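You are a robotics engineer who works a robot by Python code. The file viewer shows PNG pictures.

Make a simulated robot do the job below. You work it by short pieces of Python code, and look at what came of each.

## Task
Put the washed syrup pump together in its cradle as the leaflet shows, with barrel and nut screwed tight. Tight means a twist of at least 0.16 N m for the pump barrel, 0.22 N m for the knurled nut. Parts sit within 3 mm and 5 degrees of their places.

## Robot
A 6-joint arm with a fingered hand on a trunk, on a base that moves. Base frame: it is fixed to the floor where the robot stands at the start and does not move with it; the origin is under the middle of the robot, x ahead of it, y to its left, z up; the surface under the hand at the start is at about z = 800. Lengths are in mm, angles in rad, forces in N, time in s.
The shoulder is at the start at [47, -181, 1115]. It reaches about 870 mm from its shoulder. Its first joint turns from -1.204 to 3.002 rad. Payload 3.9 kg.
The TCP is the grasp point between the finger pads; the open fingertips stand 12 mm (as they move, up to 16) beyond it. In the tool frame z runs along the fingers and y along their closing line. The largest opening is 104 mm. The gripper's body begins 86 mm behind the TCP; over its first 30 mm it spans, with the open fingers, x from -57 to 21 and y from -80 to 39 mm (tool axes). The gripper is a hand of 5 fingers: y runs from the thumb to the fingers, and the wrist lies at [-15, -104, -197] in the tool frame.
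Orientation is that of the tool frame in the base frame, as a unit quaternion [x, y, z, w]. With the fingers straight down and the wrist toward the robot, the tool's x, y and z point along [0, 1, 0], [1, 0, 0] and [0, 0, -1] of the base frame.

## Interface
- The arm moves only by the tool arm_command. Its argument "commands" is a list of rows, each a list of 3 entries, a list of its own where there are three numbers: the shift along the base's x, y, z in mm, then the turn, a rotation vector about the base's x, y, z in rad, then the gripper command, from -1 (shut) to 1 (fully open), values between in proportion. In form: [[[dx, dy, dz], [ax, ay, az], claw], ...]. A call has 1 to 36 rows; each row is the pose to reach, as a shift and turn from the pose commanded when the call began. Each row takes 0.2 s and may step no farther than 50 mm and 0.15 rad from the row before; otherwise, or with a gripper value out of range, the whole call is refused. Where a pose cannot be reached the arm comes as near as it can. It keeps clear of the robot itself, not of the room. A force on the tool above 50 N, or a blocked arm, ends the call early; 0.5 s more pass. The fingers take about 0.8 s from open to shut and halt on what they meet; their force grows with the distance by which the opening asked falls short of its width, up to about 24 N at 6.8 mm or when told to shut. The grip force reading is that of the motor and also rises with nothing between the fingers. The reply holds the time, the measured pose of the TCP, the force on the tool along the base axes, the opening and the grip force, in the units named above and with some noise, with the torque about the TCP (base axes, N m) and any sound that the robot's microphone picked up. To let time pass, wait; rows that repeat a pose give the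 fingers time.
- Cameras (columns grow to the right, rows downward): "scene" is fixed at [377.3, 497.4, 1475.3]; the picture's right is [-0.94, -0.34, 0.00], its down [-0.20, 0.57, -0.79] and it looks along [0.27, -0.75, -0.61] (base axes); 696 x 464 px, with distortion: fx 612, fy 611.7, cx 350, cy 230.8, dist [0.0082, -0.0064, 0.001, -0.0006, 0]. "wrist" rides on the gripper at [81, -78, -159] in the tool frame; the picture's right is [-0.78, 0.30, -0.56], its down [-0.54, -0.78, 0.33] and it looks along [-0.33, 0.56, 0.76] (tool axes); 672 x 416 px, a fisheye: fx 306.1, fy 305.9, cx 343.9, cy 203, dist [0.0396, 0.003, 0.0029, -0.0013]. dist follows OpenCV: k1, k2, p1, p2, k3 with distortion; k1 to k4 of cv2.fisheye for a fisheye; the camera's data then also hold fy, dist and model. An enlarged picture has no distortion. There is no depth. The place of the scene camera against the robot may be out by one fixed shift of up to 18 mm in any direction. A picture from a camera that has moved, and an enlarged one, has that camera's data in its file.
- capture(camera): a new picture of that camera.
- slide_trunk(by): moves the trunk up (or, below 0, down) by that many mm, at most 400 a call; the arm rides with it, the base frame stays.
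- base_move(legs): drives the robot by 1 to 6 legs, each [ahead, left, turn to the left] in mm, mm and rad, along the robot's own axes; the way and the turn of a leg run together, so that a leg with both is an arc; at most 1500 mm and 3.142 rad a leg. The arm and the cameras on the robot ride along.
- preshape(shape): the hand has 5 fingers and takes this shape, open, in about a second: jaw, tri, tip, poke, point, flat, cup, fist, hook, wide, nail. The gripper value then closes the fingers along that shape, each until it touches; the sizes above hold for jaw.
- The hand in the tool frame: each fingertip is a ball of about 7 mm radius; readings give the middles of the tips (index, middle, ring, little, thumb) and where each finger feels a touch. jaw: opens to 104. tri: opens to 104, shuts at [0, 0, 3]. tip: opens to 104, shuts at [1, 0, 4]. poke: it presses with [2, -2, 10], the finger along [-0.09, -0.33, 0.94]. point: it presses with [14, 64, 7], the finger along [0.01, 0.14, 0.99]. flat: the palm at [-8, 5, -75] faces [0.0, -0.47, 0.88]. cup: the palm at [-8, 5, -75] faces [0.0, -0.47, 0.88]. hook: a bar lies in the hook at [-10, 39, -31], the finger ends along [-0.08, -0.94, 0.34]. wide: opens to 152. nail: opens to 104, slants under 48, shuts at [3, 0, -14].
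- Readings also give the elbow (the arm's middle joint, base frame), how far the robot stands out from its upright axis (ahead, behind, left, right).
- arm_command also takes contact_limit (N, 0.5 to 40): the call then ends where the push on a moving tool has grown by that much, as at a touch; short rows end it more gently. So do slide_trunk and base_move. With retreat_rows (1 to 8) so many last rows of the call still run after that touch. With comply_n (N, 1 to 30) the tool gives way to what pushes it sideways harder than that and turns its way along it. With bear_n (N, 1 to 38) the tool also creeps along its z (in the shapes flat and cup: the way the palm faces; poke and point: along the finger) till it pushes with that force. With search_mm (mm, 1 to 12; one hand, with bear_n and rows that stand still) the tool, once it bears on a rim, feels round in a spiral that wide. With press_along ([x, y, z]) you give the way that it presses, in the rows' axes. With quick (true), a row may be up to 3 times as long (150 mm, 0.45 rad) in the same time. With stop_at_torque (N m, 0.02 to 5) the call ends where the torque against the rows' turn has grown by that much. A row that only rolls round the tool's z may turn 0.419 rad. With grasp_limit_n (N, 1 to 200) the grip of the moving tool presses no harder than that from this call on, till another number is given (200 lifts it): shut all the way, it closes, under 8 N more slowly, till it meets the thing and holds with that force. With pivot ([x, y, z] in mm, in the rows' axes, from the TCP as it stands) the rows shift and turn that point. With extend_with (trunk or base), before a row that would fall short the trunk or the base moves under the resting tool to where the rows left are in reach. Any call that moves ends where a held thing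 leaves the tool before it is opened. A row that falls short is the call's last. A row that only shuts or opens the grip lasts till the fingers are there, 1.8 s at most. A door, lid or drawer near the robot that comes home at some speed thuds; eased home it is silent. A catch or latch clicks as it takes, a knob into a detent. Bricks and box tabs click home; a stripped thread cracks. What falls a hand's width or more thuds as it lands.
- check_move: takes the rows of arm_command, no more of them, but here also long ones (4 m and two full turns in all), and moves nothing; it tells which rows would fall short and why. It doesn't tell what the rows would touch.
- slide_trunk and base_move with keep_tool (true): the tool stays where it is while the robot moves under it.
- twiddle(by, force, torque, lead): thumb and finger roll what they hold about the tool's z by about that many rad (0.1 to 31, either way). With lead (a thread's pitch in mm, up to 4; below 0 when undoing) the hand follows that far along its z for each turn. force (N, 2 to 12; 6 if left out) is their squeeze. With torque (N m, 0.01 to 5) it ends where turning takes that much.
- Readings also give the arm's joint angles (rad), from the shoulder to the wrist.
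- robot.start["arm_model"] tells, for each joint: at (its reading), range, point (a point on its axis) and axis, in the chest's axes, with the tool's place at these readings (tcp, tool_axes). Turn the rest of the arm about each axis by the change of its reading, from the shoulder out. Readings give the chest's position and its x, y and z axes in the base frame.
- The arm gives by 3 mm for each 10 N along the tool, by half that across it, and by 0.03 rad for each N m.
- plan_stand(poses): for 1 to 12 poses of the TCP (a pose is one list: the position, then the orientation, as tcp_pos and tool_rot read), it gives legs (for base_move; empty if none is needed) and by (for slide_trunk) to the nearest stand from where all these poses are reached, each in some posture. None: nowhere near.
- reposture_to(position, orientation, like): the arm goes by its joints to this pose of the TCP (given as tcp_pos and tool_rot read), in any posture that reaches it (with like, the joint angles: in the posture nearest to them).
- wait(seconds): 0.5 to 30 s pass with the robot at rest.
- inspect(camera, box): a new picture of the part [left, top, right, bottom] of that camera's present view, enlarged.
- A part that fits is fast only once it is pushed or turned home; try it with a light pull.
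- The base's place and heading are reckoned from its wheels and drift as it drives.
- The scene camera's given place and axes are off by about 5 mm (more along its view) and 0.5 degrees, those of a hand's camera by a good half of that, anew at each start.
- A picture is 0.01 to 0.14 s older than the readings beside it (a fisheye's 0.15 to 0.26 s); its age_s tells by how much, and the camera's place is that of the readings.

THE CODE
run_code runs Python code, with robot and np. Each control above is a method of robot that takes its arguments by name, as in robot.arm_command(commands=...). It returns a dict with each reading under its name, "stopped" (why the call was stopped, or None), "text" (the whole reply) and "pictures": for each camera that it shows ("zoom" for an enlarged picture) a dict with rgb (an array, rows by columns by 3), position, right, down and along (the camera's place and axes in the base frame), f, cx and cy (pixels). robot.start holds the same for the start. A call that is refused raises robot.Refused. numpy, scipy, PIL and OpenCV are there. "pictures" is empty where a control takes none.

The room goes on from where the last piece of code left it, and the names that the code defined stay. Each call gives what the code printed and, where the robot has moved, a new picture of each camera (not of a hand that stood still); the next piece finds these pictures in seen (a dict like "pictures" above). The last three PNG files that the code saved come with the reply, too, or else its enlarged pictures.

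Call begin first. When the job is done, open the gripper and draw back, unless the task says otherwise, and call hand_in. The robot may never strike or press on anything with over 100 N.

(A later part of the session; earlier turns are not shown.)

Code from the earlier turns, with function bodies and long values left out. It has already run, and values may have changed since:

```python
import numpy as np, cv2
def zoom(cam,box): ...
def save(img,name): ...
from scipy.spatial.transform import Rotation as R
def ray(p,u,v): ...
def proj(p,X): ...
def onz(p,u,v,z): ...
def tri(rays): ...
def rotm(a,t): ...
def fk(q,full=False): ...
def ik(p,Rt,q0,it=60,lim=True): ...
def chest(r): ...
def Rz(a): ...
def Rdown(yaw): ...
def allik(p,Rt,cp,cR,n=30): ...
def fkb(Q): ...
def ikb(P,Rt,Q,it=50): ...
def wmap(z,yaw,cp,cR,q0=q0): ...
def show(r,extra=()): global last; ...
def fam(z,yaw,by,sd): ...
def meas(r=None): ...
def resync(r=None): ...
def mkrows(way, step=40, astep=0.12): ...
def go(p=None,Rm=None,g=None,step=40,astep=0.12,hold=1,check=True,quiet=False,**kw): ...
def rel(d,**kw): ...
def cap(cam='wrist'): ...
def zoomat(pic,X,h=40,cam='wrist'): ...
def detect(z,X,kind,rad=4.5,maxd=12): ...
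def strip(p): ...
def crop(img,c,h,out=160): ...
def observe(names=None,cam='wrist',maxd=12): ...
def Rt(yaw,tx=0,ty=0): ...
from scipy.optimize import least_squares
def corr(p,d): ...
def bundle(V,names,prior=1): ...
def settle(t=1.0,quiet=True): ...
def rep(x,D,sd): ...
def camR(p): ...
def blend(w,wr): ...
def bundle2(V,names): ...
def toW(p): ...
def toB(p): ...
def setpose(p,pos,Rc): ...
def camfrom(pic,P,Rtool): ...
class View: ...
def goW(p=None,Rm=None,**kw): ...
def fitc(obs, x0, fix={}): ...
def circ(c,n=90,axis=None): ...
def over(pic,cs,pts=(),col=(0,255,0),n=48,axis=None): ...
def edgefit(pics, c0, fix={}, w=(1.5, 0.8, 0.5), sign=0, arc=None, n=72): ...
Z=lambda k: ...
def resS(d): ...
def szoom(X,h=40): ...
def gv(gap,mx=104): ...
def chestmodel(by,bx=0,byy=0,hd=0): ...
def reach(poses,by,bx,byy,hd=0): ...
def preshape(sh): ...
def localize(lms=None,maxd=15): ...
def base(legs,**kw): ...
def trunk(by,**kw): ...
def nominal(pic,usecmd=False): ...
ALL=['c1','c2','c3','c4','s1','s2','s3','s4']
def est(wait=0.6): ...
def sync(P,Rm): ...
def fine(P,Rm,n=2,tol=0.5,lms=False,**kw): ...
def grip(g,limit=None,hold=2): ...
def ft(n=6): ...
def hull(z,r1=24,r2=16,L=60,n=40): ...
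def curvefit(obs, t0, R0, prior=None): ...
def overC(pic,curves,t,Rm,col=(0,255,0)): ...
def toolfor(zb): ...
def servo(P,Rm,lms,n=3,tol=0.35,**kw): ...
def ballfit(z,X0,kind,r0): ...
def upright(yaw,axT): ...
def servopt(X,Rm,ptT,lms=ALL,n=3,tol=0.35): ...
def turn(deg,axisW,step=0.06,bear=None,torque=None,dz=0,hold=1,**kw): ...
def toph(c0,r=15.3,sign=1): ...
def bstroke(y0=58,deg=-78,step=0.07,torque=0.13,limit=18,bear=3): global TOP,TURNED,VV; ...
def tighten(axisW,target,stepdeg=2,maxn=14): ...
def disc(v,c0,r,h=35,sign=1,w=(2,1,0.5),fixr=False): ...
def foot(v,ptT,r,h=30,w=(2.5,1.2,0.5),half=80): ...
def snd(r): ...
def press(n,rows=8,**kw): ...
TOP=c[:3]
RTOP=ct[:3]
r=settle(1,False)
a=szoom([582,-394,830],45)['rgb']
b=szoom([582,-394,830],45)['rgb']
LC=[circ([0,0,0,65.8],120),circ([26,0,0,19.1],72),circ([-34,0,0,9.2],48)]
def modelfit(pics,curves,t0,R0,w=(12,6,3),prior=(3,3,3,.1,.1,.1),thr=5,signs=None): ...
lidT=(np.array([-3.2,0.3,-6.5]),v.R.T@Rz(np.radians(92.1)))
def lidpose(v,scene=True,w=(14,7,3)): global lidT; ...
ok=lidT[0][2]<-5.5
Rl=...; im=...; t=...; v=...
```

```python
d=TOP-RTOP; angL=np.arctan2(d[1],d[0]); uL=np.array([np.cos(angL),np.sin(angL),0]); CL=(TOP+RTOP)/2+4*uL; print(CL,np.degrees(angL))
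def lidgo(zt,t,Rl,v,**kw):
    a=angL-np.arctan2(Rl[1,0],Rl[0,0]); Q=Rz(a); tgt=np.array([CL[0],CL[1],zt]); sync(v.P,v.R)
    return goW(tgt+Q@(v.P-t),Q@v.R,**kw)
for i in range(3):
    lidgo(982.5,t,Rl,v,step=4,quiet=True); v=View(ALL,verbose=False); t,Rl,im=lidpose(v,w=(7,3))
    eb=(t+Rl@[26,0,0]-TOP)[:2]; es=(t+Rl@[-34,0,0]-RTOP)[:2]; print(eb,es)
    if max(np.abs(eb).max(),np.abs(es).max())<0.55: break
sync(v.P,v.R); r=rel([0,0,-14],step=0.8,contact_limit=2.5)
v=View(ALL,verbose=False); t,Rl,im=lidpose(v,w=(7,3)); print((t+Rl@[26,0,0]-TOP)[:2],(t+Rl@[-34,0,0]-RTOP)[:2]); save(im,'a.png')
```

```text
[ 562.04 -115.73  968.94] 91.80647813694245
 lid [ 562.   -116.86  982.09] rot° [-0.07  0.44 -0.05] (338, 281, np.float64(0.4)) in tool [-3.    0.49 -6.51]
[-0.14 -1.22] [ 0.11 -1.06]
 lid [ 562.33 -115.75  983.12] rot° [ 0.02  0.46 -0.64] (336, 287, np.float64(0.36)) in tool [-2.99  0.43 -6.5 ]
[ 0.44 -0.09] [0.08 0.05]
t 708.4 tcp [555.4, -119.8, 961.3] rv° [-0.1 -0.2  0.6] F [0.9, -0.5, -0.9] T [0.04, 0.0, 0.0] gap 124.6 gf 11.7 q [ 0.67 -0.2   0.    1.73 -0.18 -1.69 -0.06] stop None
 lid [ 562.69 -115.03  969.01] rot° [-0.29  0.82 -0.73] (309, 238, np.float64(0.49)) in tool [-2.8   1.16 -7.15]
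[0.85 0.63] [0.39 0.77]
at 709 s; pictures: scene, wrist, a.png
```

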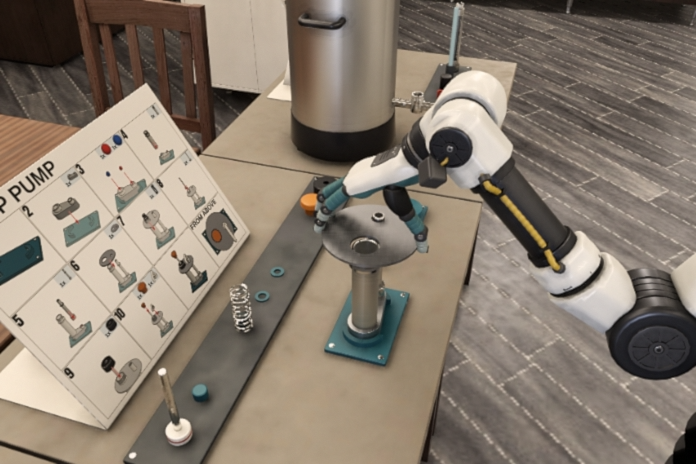

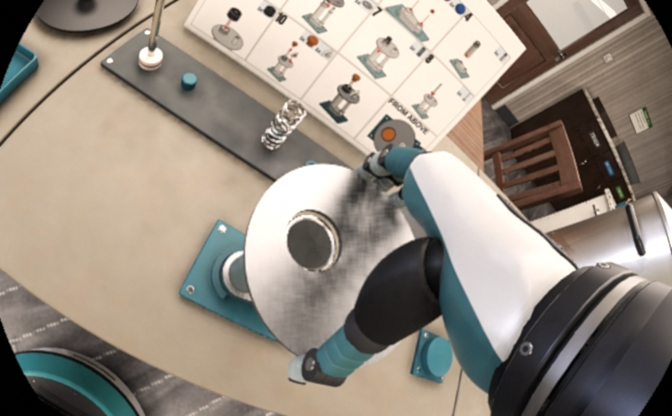

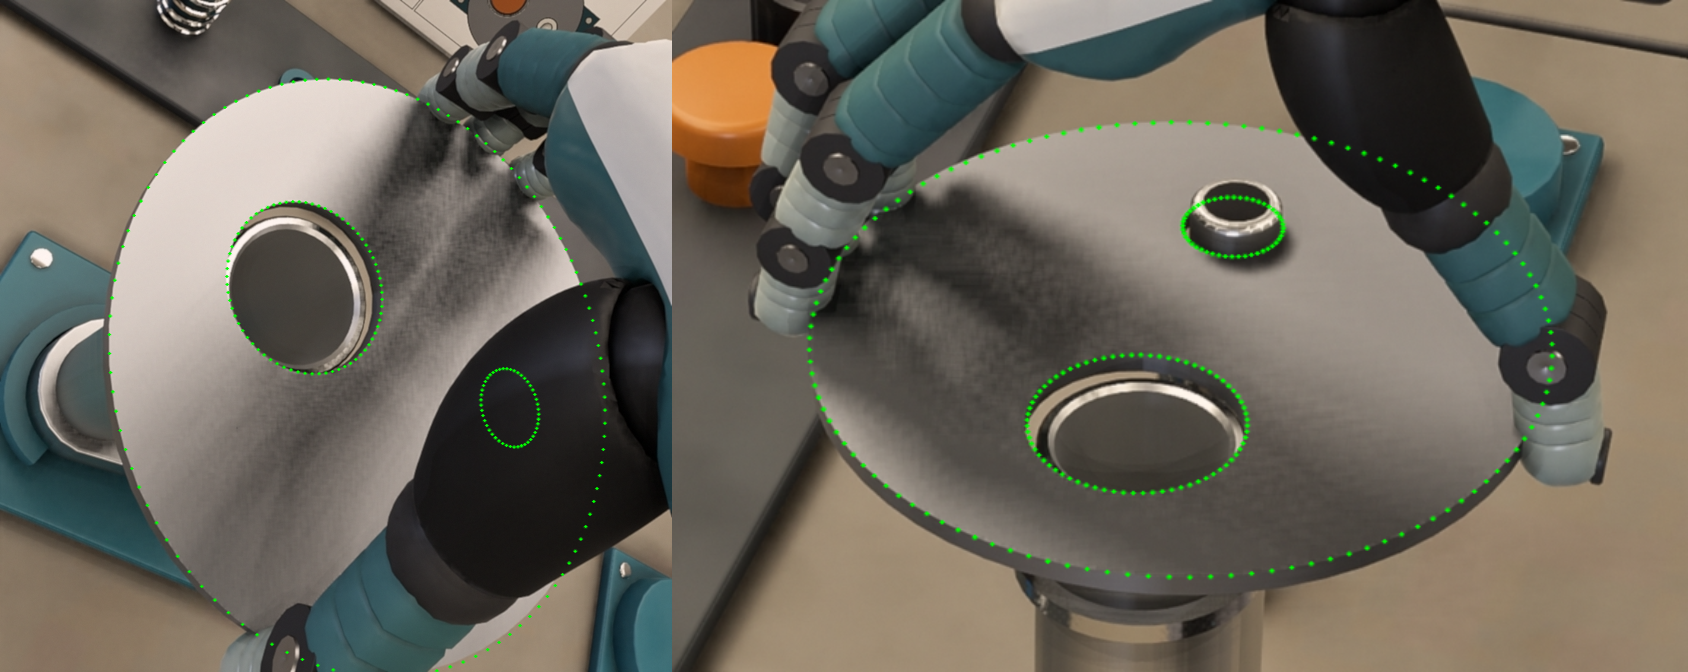

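```python
sync(v.P,v.R); goW(v.P+[-0.6,-0.5,0],Rz(np.radians(0.4))@v.R,quiet=True)
r=rel([0,0,-12],step=0.8,contact_limit=2.5)
v=View(ALL,verbose=False); t,Rl,im=lidpose(v,w=(7,3)); print((t+Rl@[26,0,0]-TOP)[:2],(t+Rl@[-34,0,0]-RTOP)[:2])
if not r['stopped']:
    r=rel([0,0,-16],step=0.8,contact_limit=3)
    v=View(ALL,verbose=False); t,Rl,im=lidpose(v,w=(7,3)); print((t+Rl@[26,0,0]-TOP)[:2],(t+Rl@[-34,0,0]-RTOP)[:2])
save(im,'a.png')
```

```text
t 713.9 tcp [555.6, -119.8, 949.7] rv° [-0.2 -0.2  1.1] F [0.5, 0.2, -1.8] T [0.01, -0.03, -0.03] gap 124.6 gf 11.9 q [ 0.65 -0.19  0.    1.72 -0.17 -1.67 -0.06] stop None
 lid [ 562.11 -116.15  956.33] rot° [-0.89  1.15 -1.44] (213, 118, np.float64(0.85)) in tool [-3.15  1.09 -6.43]
[ 0.59 -0.49] [-0.61 -0.36]
t 718.7 tcp [554.3, -120.1, 940.0] rv° [-0.2 -0.3  1.1] F [0.9, 1.0, 0.5] T [0.05, 0.0, -0.02] gap 123.9 gf 12.2 q [ 0.62 -0.19  0.    1.72 -0.17 -1.64 -0.06] stop stopped in row 16: the force on the tool changed by as much as was asked; the commanded pose now lies on the row's line, as far along as the tool got
 lid [ 560.7  -116.05  945.97] rot° [ 0.04  0.3  -0.1 ] (246, 197, np.float64(0.5)) in tool [-2.48  0.27 -6.12]
[-1.42 -0.41] [-1.23 -0.25]
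at 720 s; pictures: scene, wrist, a.png
```

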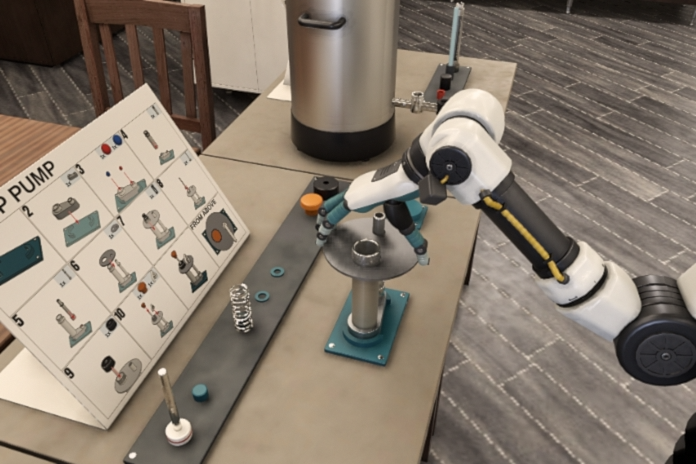

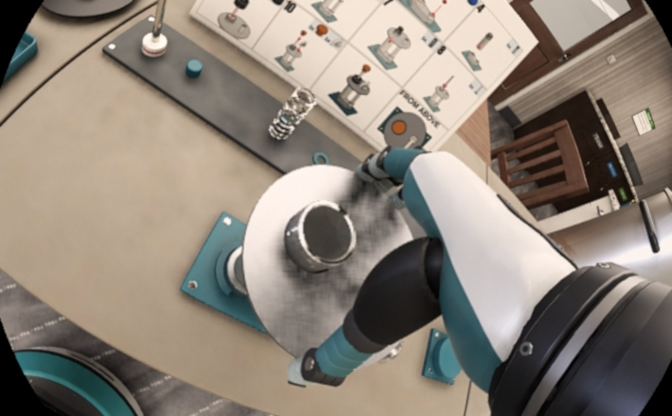

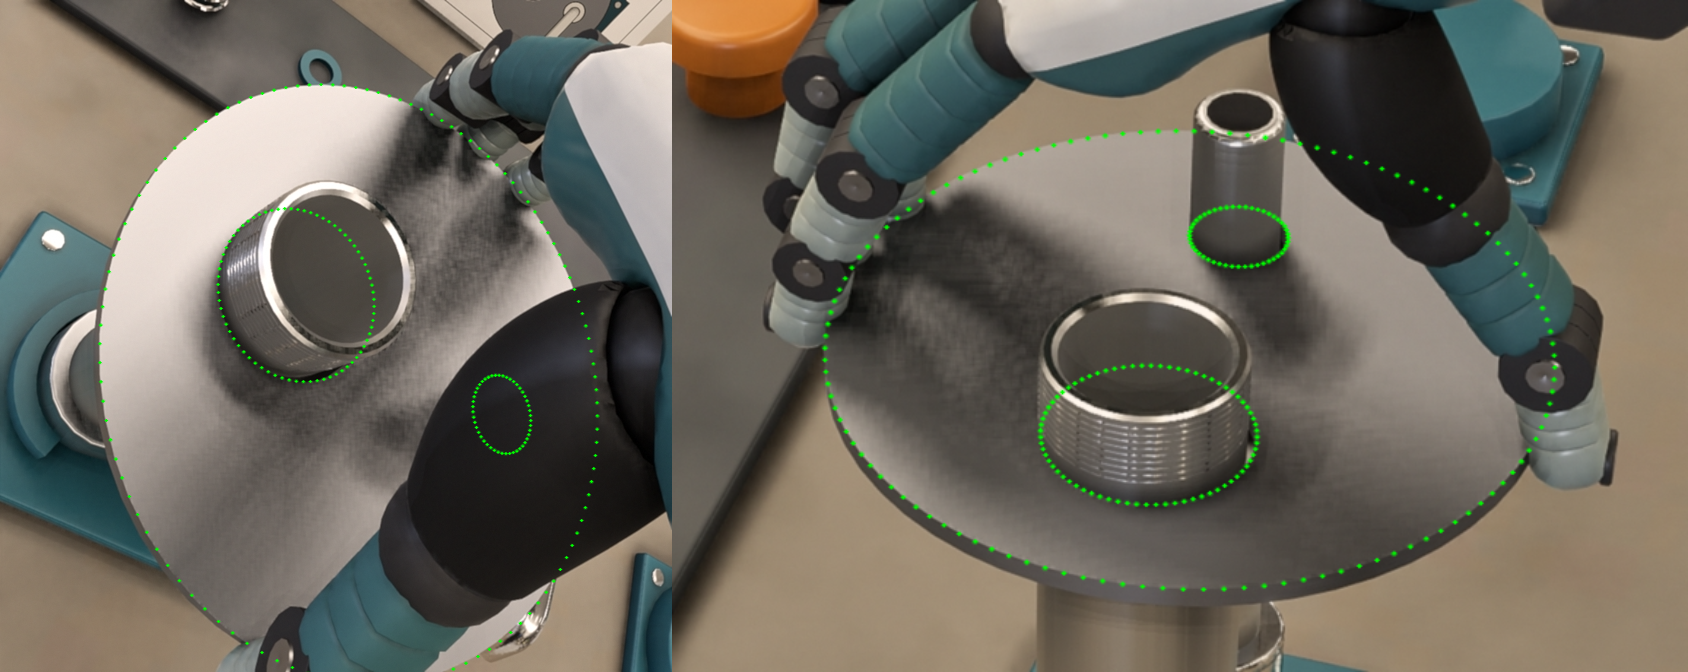

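```python
sync(v.P,v.R); goW(v.P+[1.0,0.3,-0.5],v.R,quiet=True)
grip(gv(138,152),hold=2); grip(gv(148,152),hold=2)
rel([0,0,70],step=10)
v=View(ALL,verbose=False); lidT=(v.R.T@(np.array([561.7,-115.7,945.5])-v.P),v.R.T@Rz(angL)); t,Rl,im=lidpose(v,w=(7,3)); save(im,'a.png')
```

```text
t 721.3 tcp [556.0, -120.4, 938.7] rv° [-0.2 -0.2  1.1] F [-0.2, -0.5, 0.1] T [-0.03, -0.02, 0.01] gap 139.7 gf 0.1 q [ 0.62 -0.19  0.    1.71 -0.17 -1.64 -0.06] stop None
   tips [[5.8, 75.9, -8.2], [-11.0, 76.8, -7.3], [-27.0, 76.6, -11.2]] [-0.6, -77.2, -8.7] touch None
t 722.1 tcp [556.1, -120.4, 938.8] rv° [-0.2 -0.2  1.1] F [0.0, -0.2, -0.1] T [-0.02, -0.04, 0.01] gap 146.9 gf 0.0 q [ 0.62 -0.19  0.    1.71 -0.17 -1.64 -0.06] stop None
   tips [[6.7, 79.8, -13.9], [-11.5, 80.5, -11.1], [-28.1, 82.2, -15.4]] [-0.6, -81.7, -12.5] touch None
t 723.9 tcp [555.1, -120.9, 1008.4] rv° [-0.1 -0.2  1.1] F [1.0, 0.4, 0.5] T [-0.01, -0.01, 0.03] gap 146.9 gf 0.0 q [ 0.76 -0.19  0.    1.74 -0.18 -1.8  -0.06] stop None
 lid [ 561.23 -115.76  945.77] rot° [ 0.1   0.12 -0.25] (367, 315, np.float64(0.46)) in tool [-1.86 -0.15 61.36]
at 725 s; pictures: scene, wrist, a.png
```

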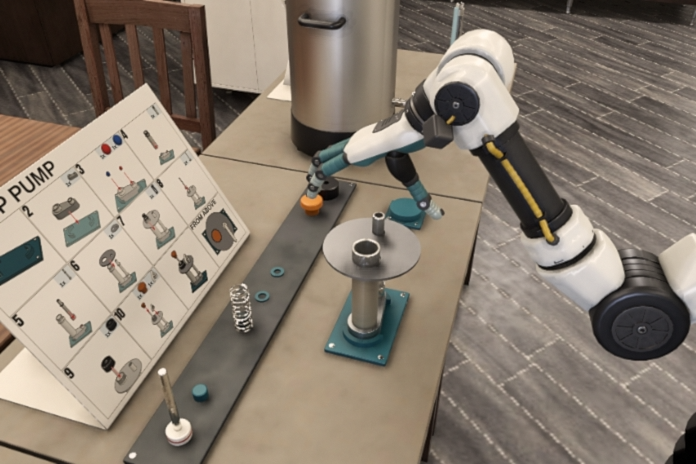

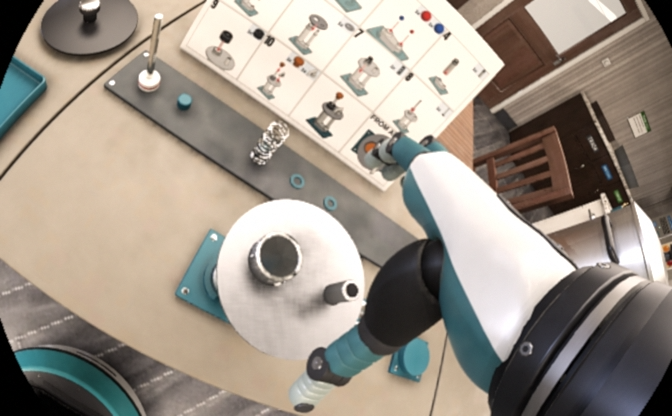

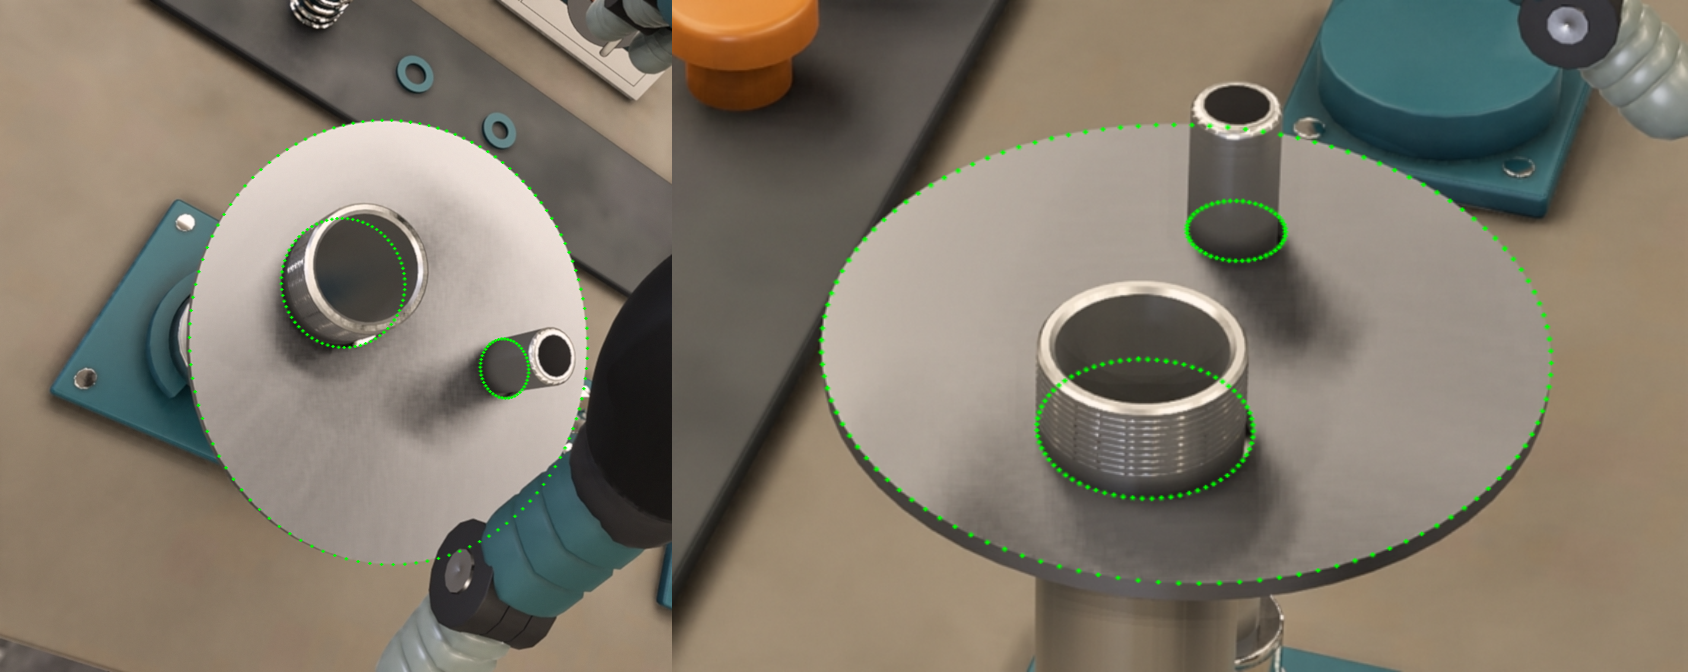

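```python
ps=[([729,-39,879],Rt(5)),([729,-39,1050],Rt(5)),([561,-89,1045],Rt(5)),([718,150,920],Rt(10)),([718,150,1090],Rt(10)),([561,-89,1090],Rt(5))]
for by,bx,byy in [(97,0,290),(130,10,290)]:
    print(by,bx,byy); reach(ps,by,bx,byy)
goW([590,-100,1040],Rt(5),quiet=True)
r=preshape('tri'); go(g=gv(44),quiet=True,check=False)
base([[28,232,0]]); trunk(25)
goW([620,-60,1030],Rt(5),quiet=True); v=localize(ALL)
```

```text
97 0 290
   [729 -39 879] e 0.000 [ 1.24  0.18  0.    0.34  0.26 -0.92 -0.32] elbow [ 340.   49. 1128.] wrist [ 626.  -63. 1076.]
   [ 729  -39 1050] e 0.000 [ 1.34  0.19  0.    0.69  0.21 -1.36 -0.23] elbow [ 347.   46. 1161.] wrist [ 626.  -63. 1247.]
   [ 561  -89 1045] e 0.000 [ 0.76  0.55  0.    1.74  0.62 -1.78  0.03] elbow [ 234.  -64. 1028.] wrist [ 458. -113. 1242.]
   [718 150 920] e 0.000 [ 1.02 -0.13  0.    0.89 -0.02 -1.22 -0.09] elbow [ 314.  151. 1061.] wrist [ 618.  117. 1117.]
   [ 718  150 1090] e 0.000 [ 1.28 -0.13  0.    0.94 -0.   -1.54 -0.06] elbow [ 346.  151. 1141.] wrist [ 618.  117. 1287.]
   [ 561  -89 1090] e 0.000 [ 0.88  0.53  0.    1.72  0.61 -1.88  0.03] elbow [ 257.  -61. 1052.] wrist [ 458. -113. 1287.]
130 10 290
   [729 -39 879] e 0.026 [ 1.21  0.18  0.    0.24  0.28 -0.82 -0.36] elbow [ 343.   50. 1161.] wrist [ 623.  -62. 1077.]
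   [ 729  -39 1050] e 0.000 [ 1.23  0.19  0.    0.75  0.23 -1.33 -0.23] elbow [ 344.   44. 1168.] wrist [ 626.  -63. 1247.]
   [ 561  -89 1045] e 0.000 [ 0.65  0.56  0.    1.76  0.62 -1.7   0.04] elbow [ 218.  -67. 1045.] wrist [ 458. -113. 1242.]
   [718 150 920] e 0.000 [ 0.95 -0.13  0.    0.86 -0.02 -1.15 -0.1 ] elbow [ 311.  150. 1083.] wrist [ 618.  117. 1117.]
   [ 718  150 1090] e 0.000 [ 1.18 -0.13  0.    1.   -0.01 -1.51 -0.07] elbow [ 342.  153. 1149.] wrist [ 618.  117. 1287.]
   [ 561  -89 1090] e 0.000 [ 0.75  0.56  0.    1.76  0.63 -1.81  0.05] elbow [ 240.  -67. 1067.] wrist [ 458. -113. 1287.]
t 730.7 tcp [619.3, 130.3, 1039.9] rv° [ 0.1 -0.1  4.2] F [0.7, -0.5, 1.0] T [-0.01, -0.01, 0.01] gap 44.0 gf 0.1 q [ 0.89 -0.2   0.    1.61 -0.14 -1.81 -0.07] stop None ('robot x, y, heading', [15.2, 292.0, -0.02])
t 732.8 tcp [619.3, 129.9, 1064.3] rv° [0.1 0.1 4.1] F [0.5, -0.3, -0.4] T [0.04, -0.01, -0.02] gap 44.0 gf 0.1 q [ 0.89 -0.19  0.    1.59 -0.14 -1.8  -0.06] stop None ('trunk travel left (down, up)', [-349.0, 108.0])
 localize with ['c3', 'c4']
 shift [ 0.02 -1.38 -0.03] turn° 0.24 res [ 0.   -0.   -0.    0.01] BT 0.87 [ 3.65 -2.73  0.  ]
at 736 s; pictures: scene, wrist, 1914_zoom.png, 1915_zoom.png, 1916_zoom.png
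```

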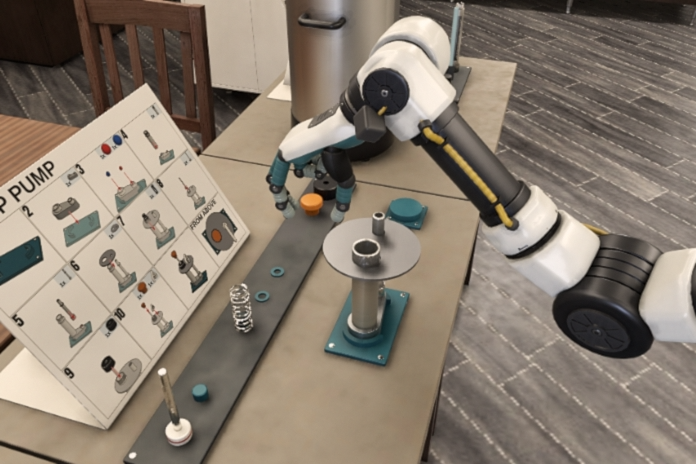

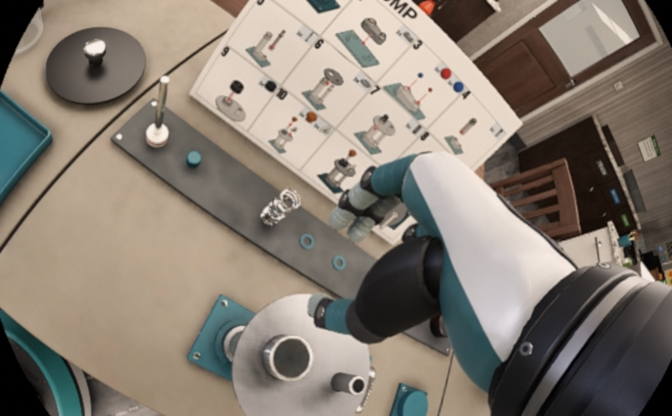

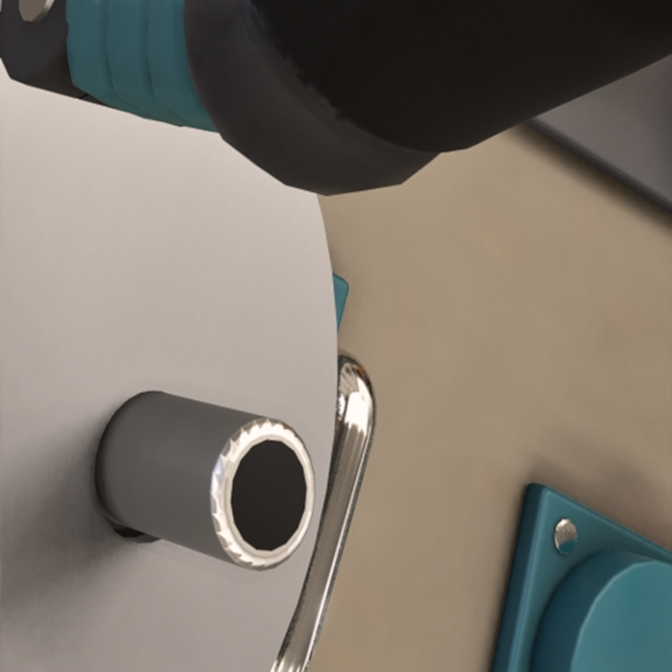

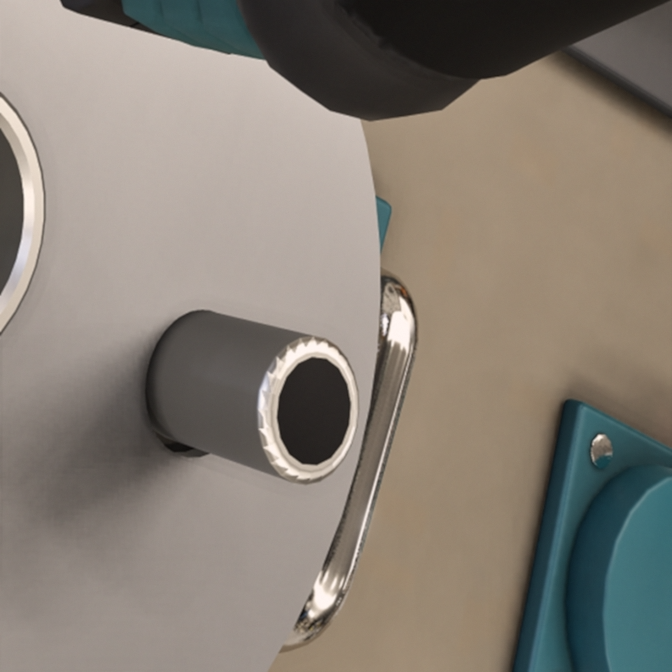

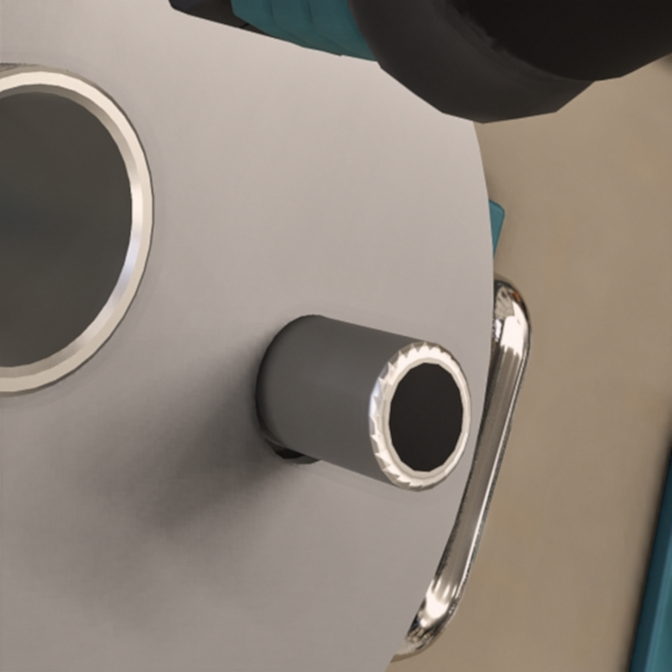

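```python
trunk(-22)
goW([660,-40,1010],Rt(5),quiet=True); v=localize(ALL)
goW([729,-39,905],Rt(5),step=20); v=View(ALL); z=v.zoom([729,-39,860],60); zs=szoom([729,-39,845],40)
ST=np.array([728.6,-39,880.4,12.85]); SB=np.array([729.5,-39,807.5,12.85])
save(np.hstack([over(z,[ST,SB]),cv2.resize(over(zs,[ST,SB]),(1016,672))]),'a.png')
```

```text
t 737.1 tcp [615.1, -67.6, 1009.6] rv° [ 0.1 -0.2  4. ] F [-0.8, -0.5, 0.0] T [0.02, -0.03, -0.03] gap 44.0 gf 0.1 q [ 0.82  0.36  0.    1.55  0.41 -1.68 -0.08] stop None ('trunk travel left (down, up)', [-327.0, 130.0])
 localize with ['c3', 'c4']
 shift [-0.96  0.03 -0.48] turn° -0.08 res [ 0.02 -0.07 -0.04  0.09] BT 0.79 [ 2.75 -1.75  0.  ]
t 741.8 tcp [726.1, -47.2, 905.2] rv° [-0.4  0.2  4.1] F [-0.2, -0.5, 0.4] T [0.02, -0.01, 0.03] gap 44.0 gf 0.0 q [ 1.11  0.18  0.    0.68  0.24 -1.12 -0.26] stop None
at 743 s; pictures: scene, wrist, a.png
```

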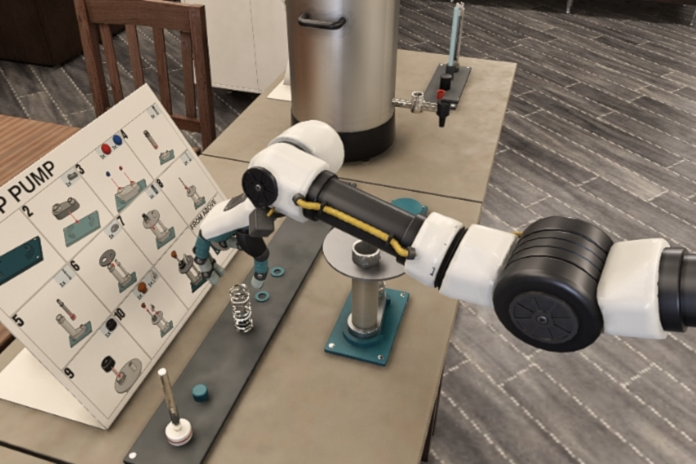

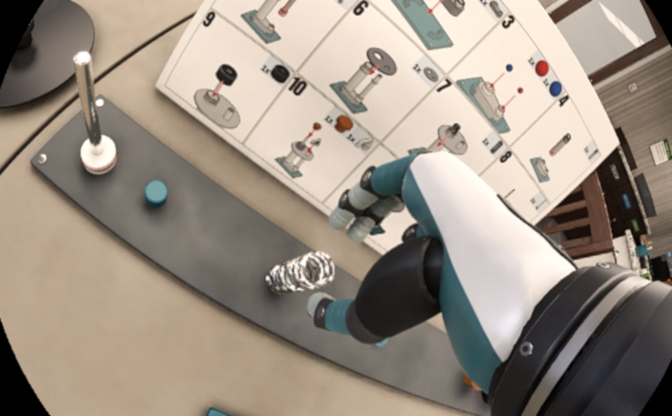

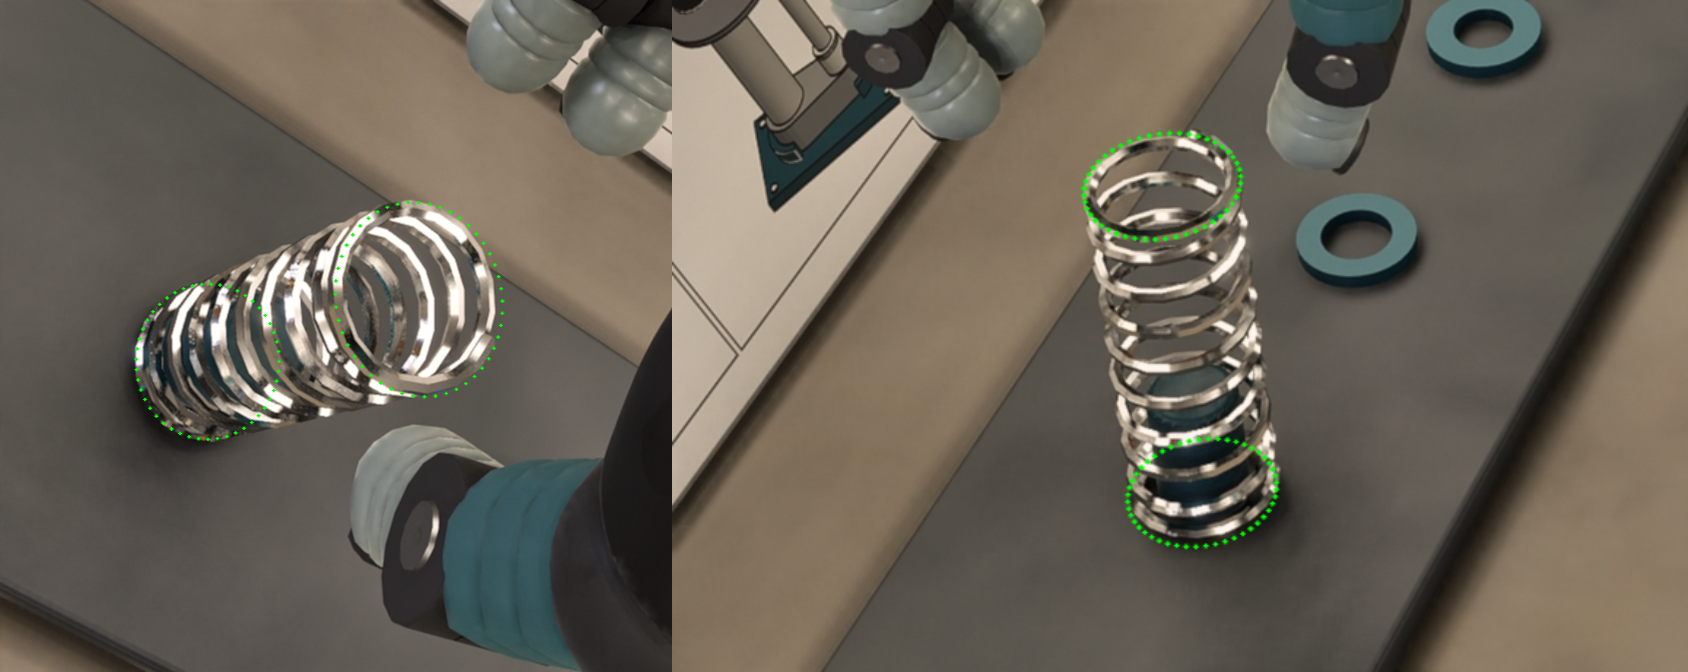

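```python
sync(v.P,v.R); Rg=Rt(5)
goW([728.6,-38.6,885],Rg,step=8,quiet=True); v=View([]); sync(v.P,v.R)
r=goW([728.6,-38.6,876.5],Rg,step=3,contact_limit=3)
v=View([]); z0=v.zoom([729,-39,860],60); print(v.P)
grip(-1,limit=7,hold=4); r=settle(1,False); print(r['fingertips'],r.get('touch'))
v=View([],wait=0); z1=v.zoom([729,-39,860],60); sTop=v.R.T@(ST[:3]-v.P); sBot=v.R.T@(SB[:3]-v.P); sync(v.P,v.R)
r=rel([0,0,40],step=2.5,contact_limit=4); ft(2); print(last['fingertips'],last.get('touch'))
v=View([],wait=0); z2=v.zoom(v.P+v.R@(0.7*sTop+0.3*sBot),60)
save(np.hstack([over(z1,[ST,SB]),over(z2,[[*(v.P+v.R@sTop),12.85],[*(v.P+v.R@sBot),12.85]])]),'a.png'); save(szoom(v.P-[0,0,45],45)['rgb'],'b.png')
```

```text
t 746.5 tcp [724.9, -46.6, 876.6] rv° [0.2 0.1 4.1] F [0.0, -0.2, 0.0] T [0.02, 0.0, -0.01] gap 44.0 gf 0.0 q [ 1.1   0.18  0.    0.6   0.26 -1.04 -0.28] stop None
[728.23 -38.57 877.29]
t 749.6 tcp [725.0, -46.6, 876.8] rv° [0.2 0.1 4.1] F [-0.3, 0.3, -0.1] T [-0.04, 0.0, -0.01] gap 19.7 gf 6.8 q [ 1.1   0.18  0.    0.6   0.26 -1.04 -0.28] stop None
   tips [[9.0, 15.7, 3.9], [-9.6, 16.0, 4.4], [-24.7, -7.6, -63.4]] [-0.6, -19.5, 2.8] touch [[5.5, 11.7, 3.5], [-6.4, 12.9, 4.1], None, None, [0.3, -13.4, 3.5]]
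t 750.6 tcp [725.1, -46.6, 876.8] rv° [0.2 0.1 4.1] F [-0.4, 0.2, -0.2] T [-0.02, 0.0, -0.01] gap 20.1 gf 7.0 q [ 1.1   0.18  0.    0.6   0.26 -1.04 -0.28] stop None
[[9.0, 15.7, 3.9], [-9.6, 16.0, 4.4], [-24.4, -4.9, -65.4], [-37.7, -6.1, -70.4], [-0.6, -19.5, 2.8]] [[6.1, 11.3, 4.0], [-6.0, 11.9, 4.1], None, None, [0.3, -12.4, 2.7]]
t 754.3 tcp [725.2, -47.6, 917.1] rv° [0.2 0.1 4.1] F [0.3, 0.4, -0.7] T [-0.03, 0.04, 0.01] gap 19.4 gf 7.3 q [ 1.11  0.19  0.    0.71  0.25 -1.16 -0.25] stop None
 F [-0.45 -0.05 -0.3 ] [0.05 0.05 0.5 ] T [ 15.  20. -20.] [ 5. 40.  0.] gap 19.4
[[7.9, 16.3, 3.9], [-9.6, 16.0, 4.4], [-25.0, -3.9, -66.4], [-36.8, -5.2, -70.5], [1.4, -18.9, 2.5]] [[4.7, 11.9, 4.3], [-5.1, 12.0, 4.1], None, None, [0.0, -13.2, 3.5]]
at 755 s; pictures: scene, wrist, a.png, b.png
```

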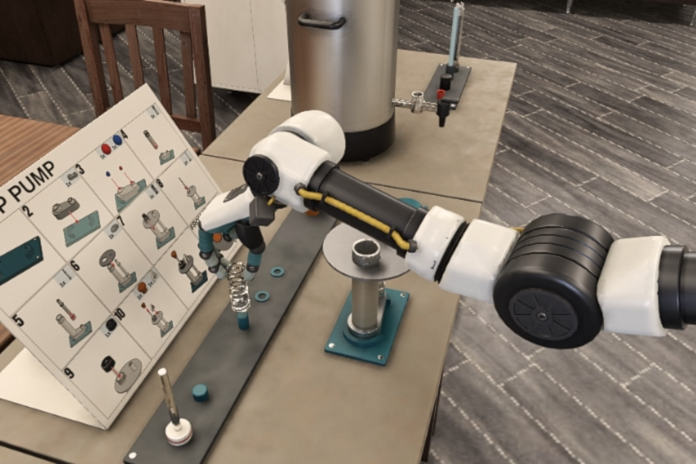

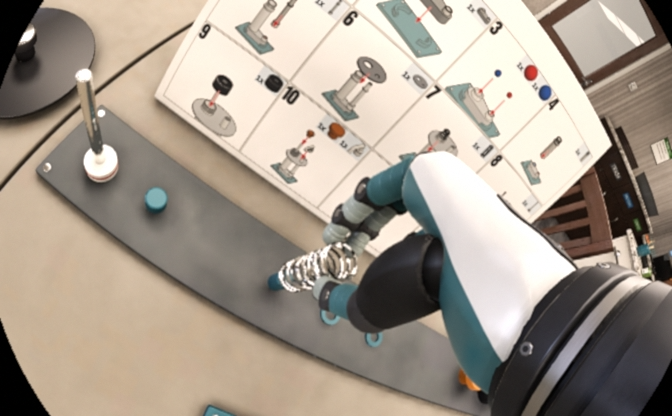

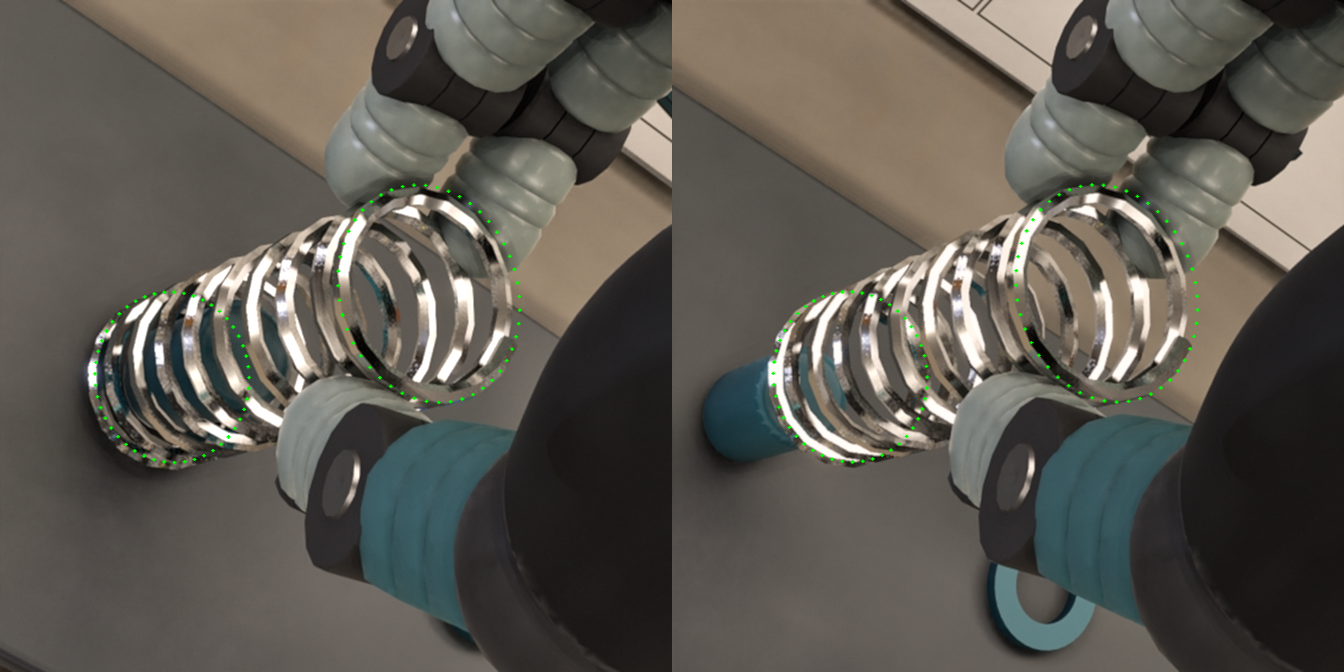

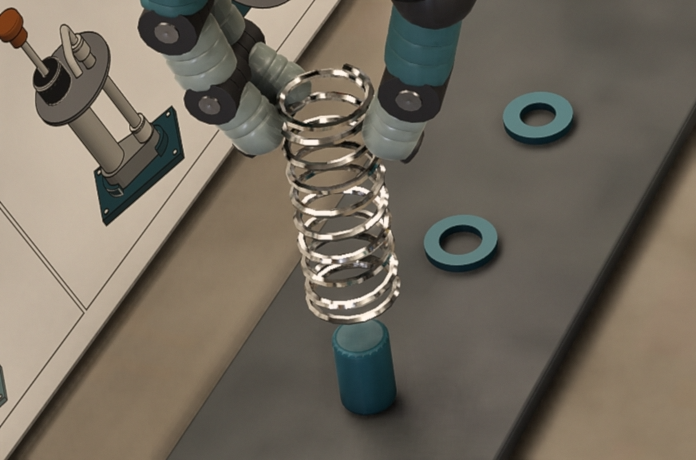

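```python
sync(v.P,v.R); goW([700,-50,1052],Rg,step=20,quiet=True); goW(np.array([TOP[0],TOP[1],980])-Rg@sBot,Rg,step=15,quiet=True)
goW(np.array([TOP[0],TOP[1],971])-Rg@sBot,Rg,step=5,quiet=True)
v=View(ALL); Bw=v.P+v.R@sBot; Tw=v.P+v.R@sTop; z=v.zoom(Bw,50); zs=szoom(Bw+[0,0,15],35); print(Bw,Tw)
save(np.hstack([over(z,[[*Bw,12.85],[*TOP,15.3]]),cv2.resize(over(zs,[[*Bw,12.85],[*Tw,12.85],[*TOP,15.3]]),(1016,672))]),'a.png')
```

```text
view ['c3', 'c4'] shift [ 1.17 -0.43 -0.17] res 0.09 P [ 560.26  -87.86 1041.29]
[561.76 -88.81 971.62] [ 560.63  -88.25 1044.51]
at 762 s; pictures: scene, wrist, a.png
```

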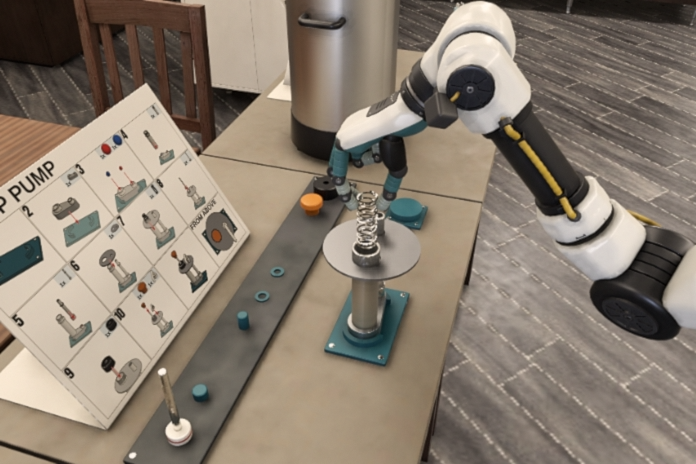

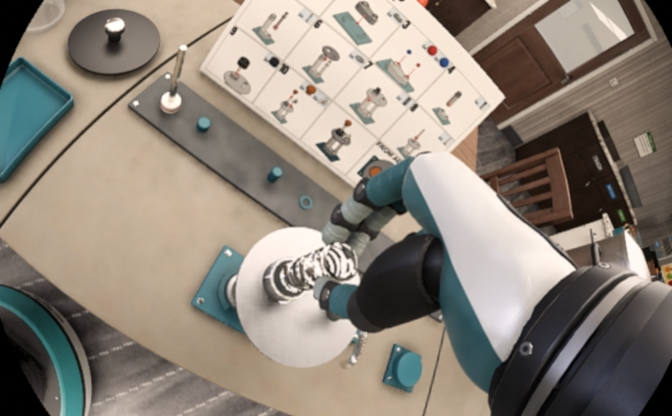

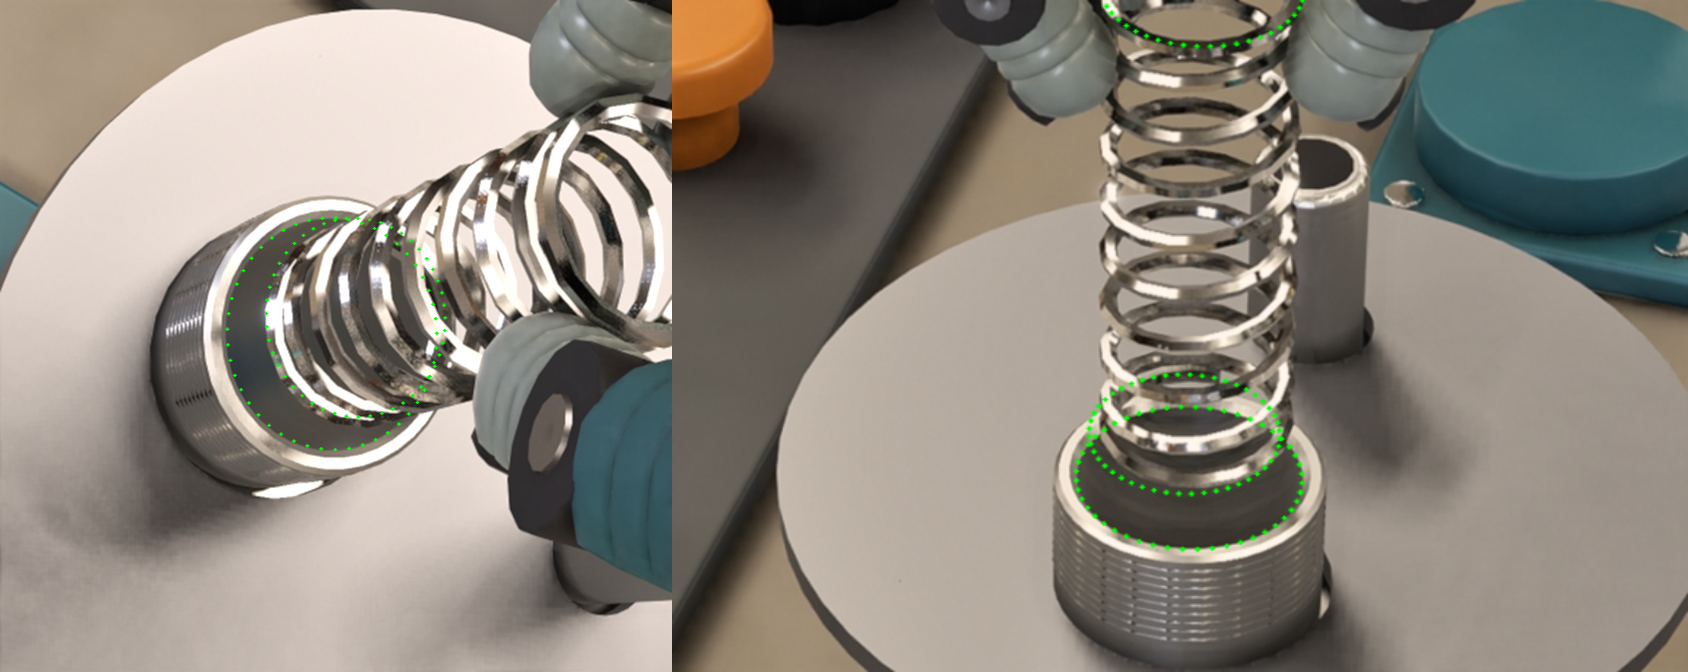

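```python
sync(v.P,v.R); goW(v.P+[0.5,-0.9,-2],v.R,quiet=True)
r=rel([0,0,-20],step=1.5,contact_limit=2.5)
if not r['stopped']:
    v=View(ALL); sync(v.P,v.R); r=goW([TOP[0],TOP[1]+0.3,982],v.R,step=2,contact_limit=2.5)
if not r['stopped']:
    r=rel([0,0,-9],step=0.8,contact_limit=2.5)
v=View(ALL); print(last.get('touch')); z=v.zoom(TOP,50); zs=szoom(TOP,35)
save(np.hstack([z['rgb'],cv2.resize(zs['rgb'],(1016,672))]),'a.png')
```

```text
t 766.1 tcp [556.5, -95.4, 1018.0] rv° [-0.2 -0.1  4.1] F [0.6, -0.2, -0.3] T [0.01, -0.02, 0.0] gap 18.6 gf 6.9 q [ 0.67  0.56  0.    1.79  0.62 -1.73  0.05] stop None
 view ['c3', 'c4'] shift [ 0.16 -0.4  -0.23] res 0.08 P [ 560.54  -89.14 1017.71]
t 771.1 tcp [556.3, -95.3, 984.6] rv° [-0.2 -0.1  4.1] F [0.2, -0.6, 0.2] T [0.03, -0.02, 0.04] gap 19.1 gf 7.0 q [ 0.6   0.55  0.    1.78  0.6  -1.65  0.04] stop None
t 774.0 tcp [557.7, -94.5, 976.9] rv° [-0.2 -0.1  4.1] F [-0.4, -0.8, 1.7] T [-0.04, -0.05, 0.0] gap 19.1 gf 7.4 q [ 0.58  0.55  0.    1.78  0.59 -1.63  0.04] stop stopped in row 12: the force on the tool changed by as much as was asked; the commanded pose now lies on the row's line, as far along as the tool got
 view ['c3', 'c4'] shift [ 0.   -0.06 -0.19] res 0.06 P [561.35 -88.22 976.48]
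[[7.0, 10.8, 4.2], [-5.2, 11.8, 4.2], None, None, [-0.6, -12.8, 3.0]]
at 775 s; pictures: scene, wrist, a.png
```

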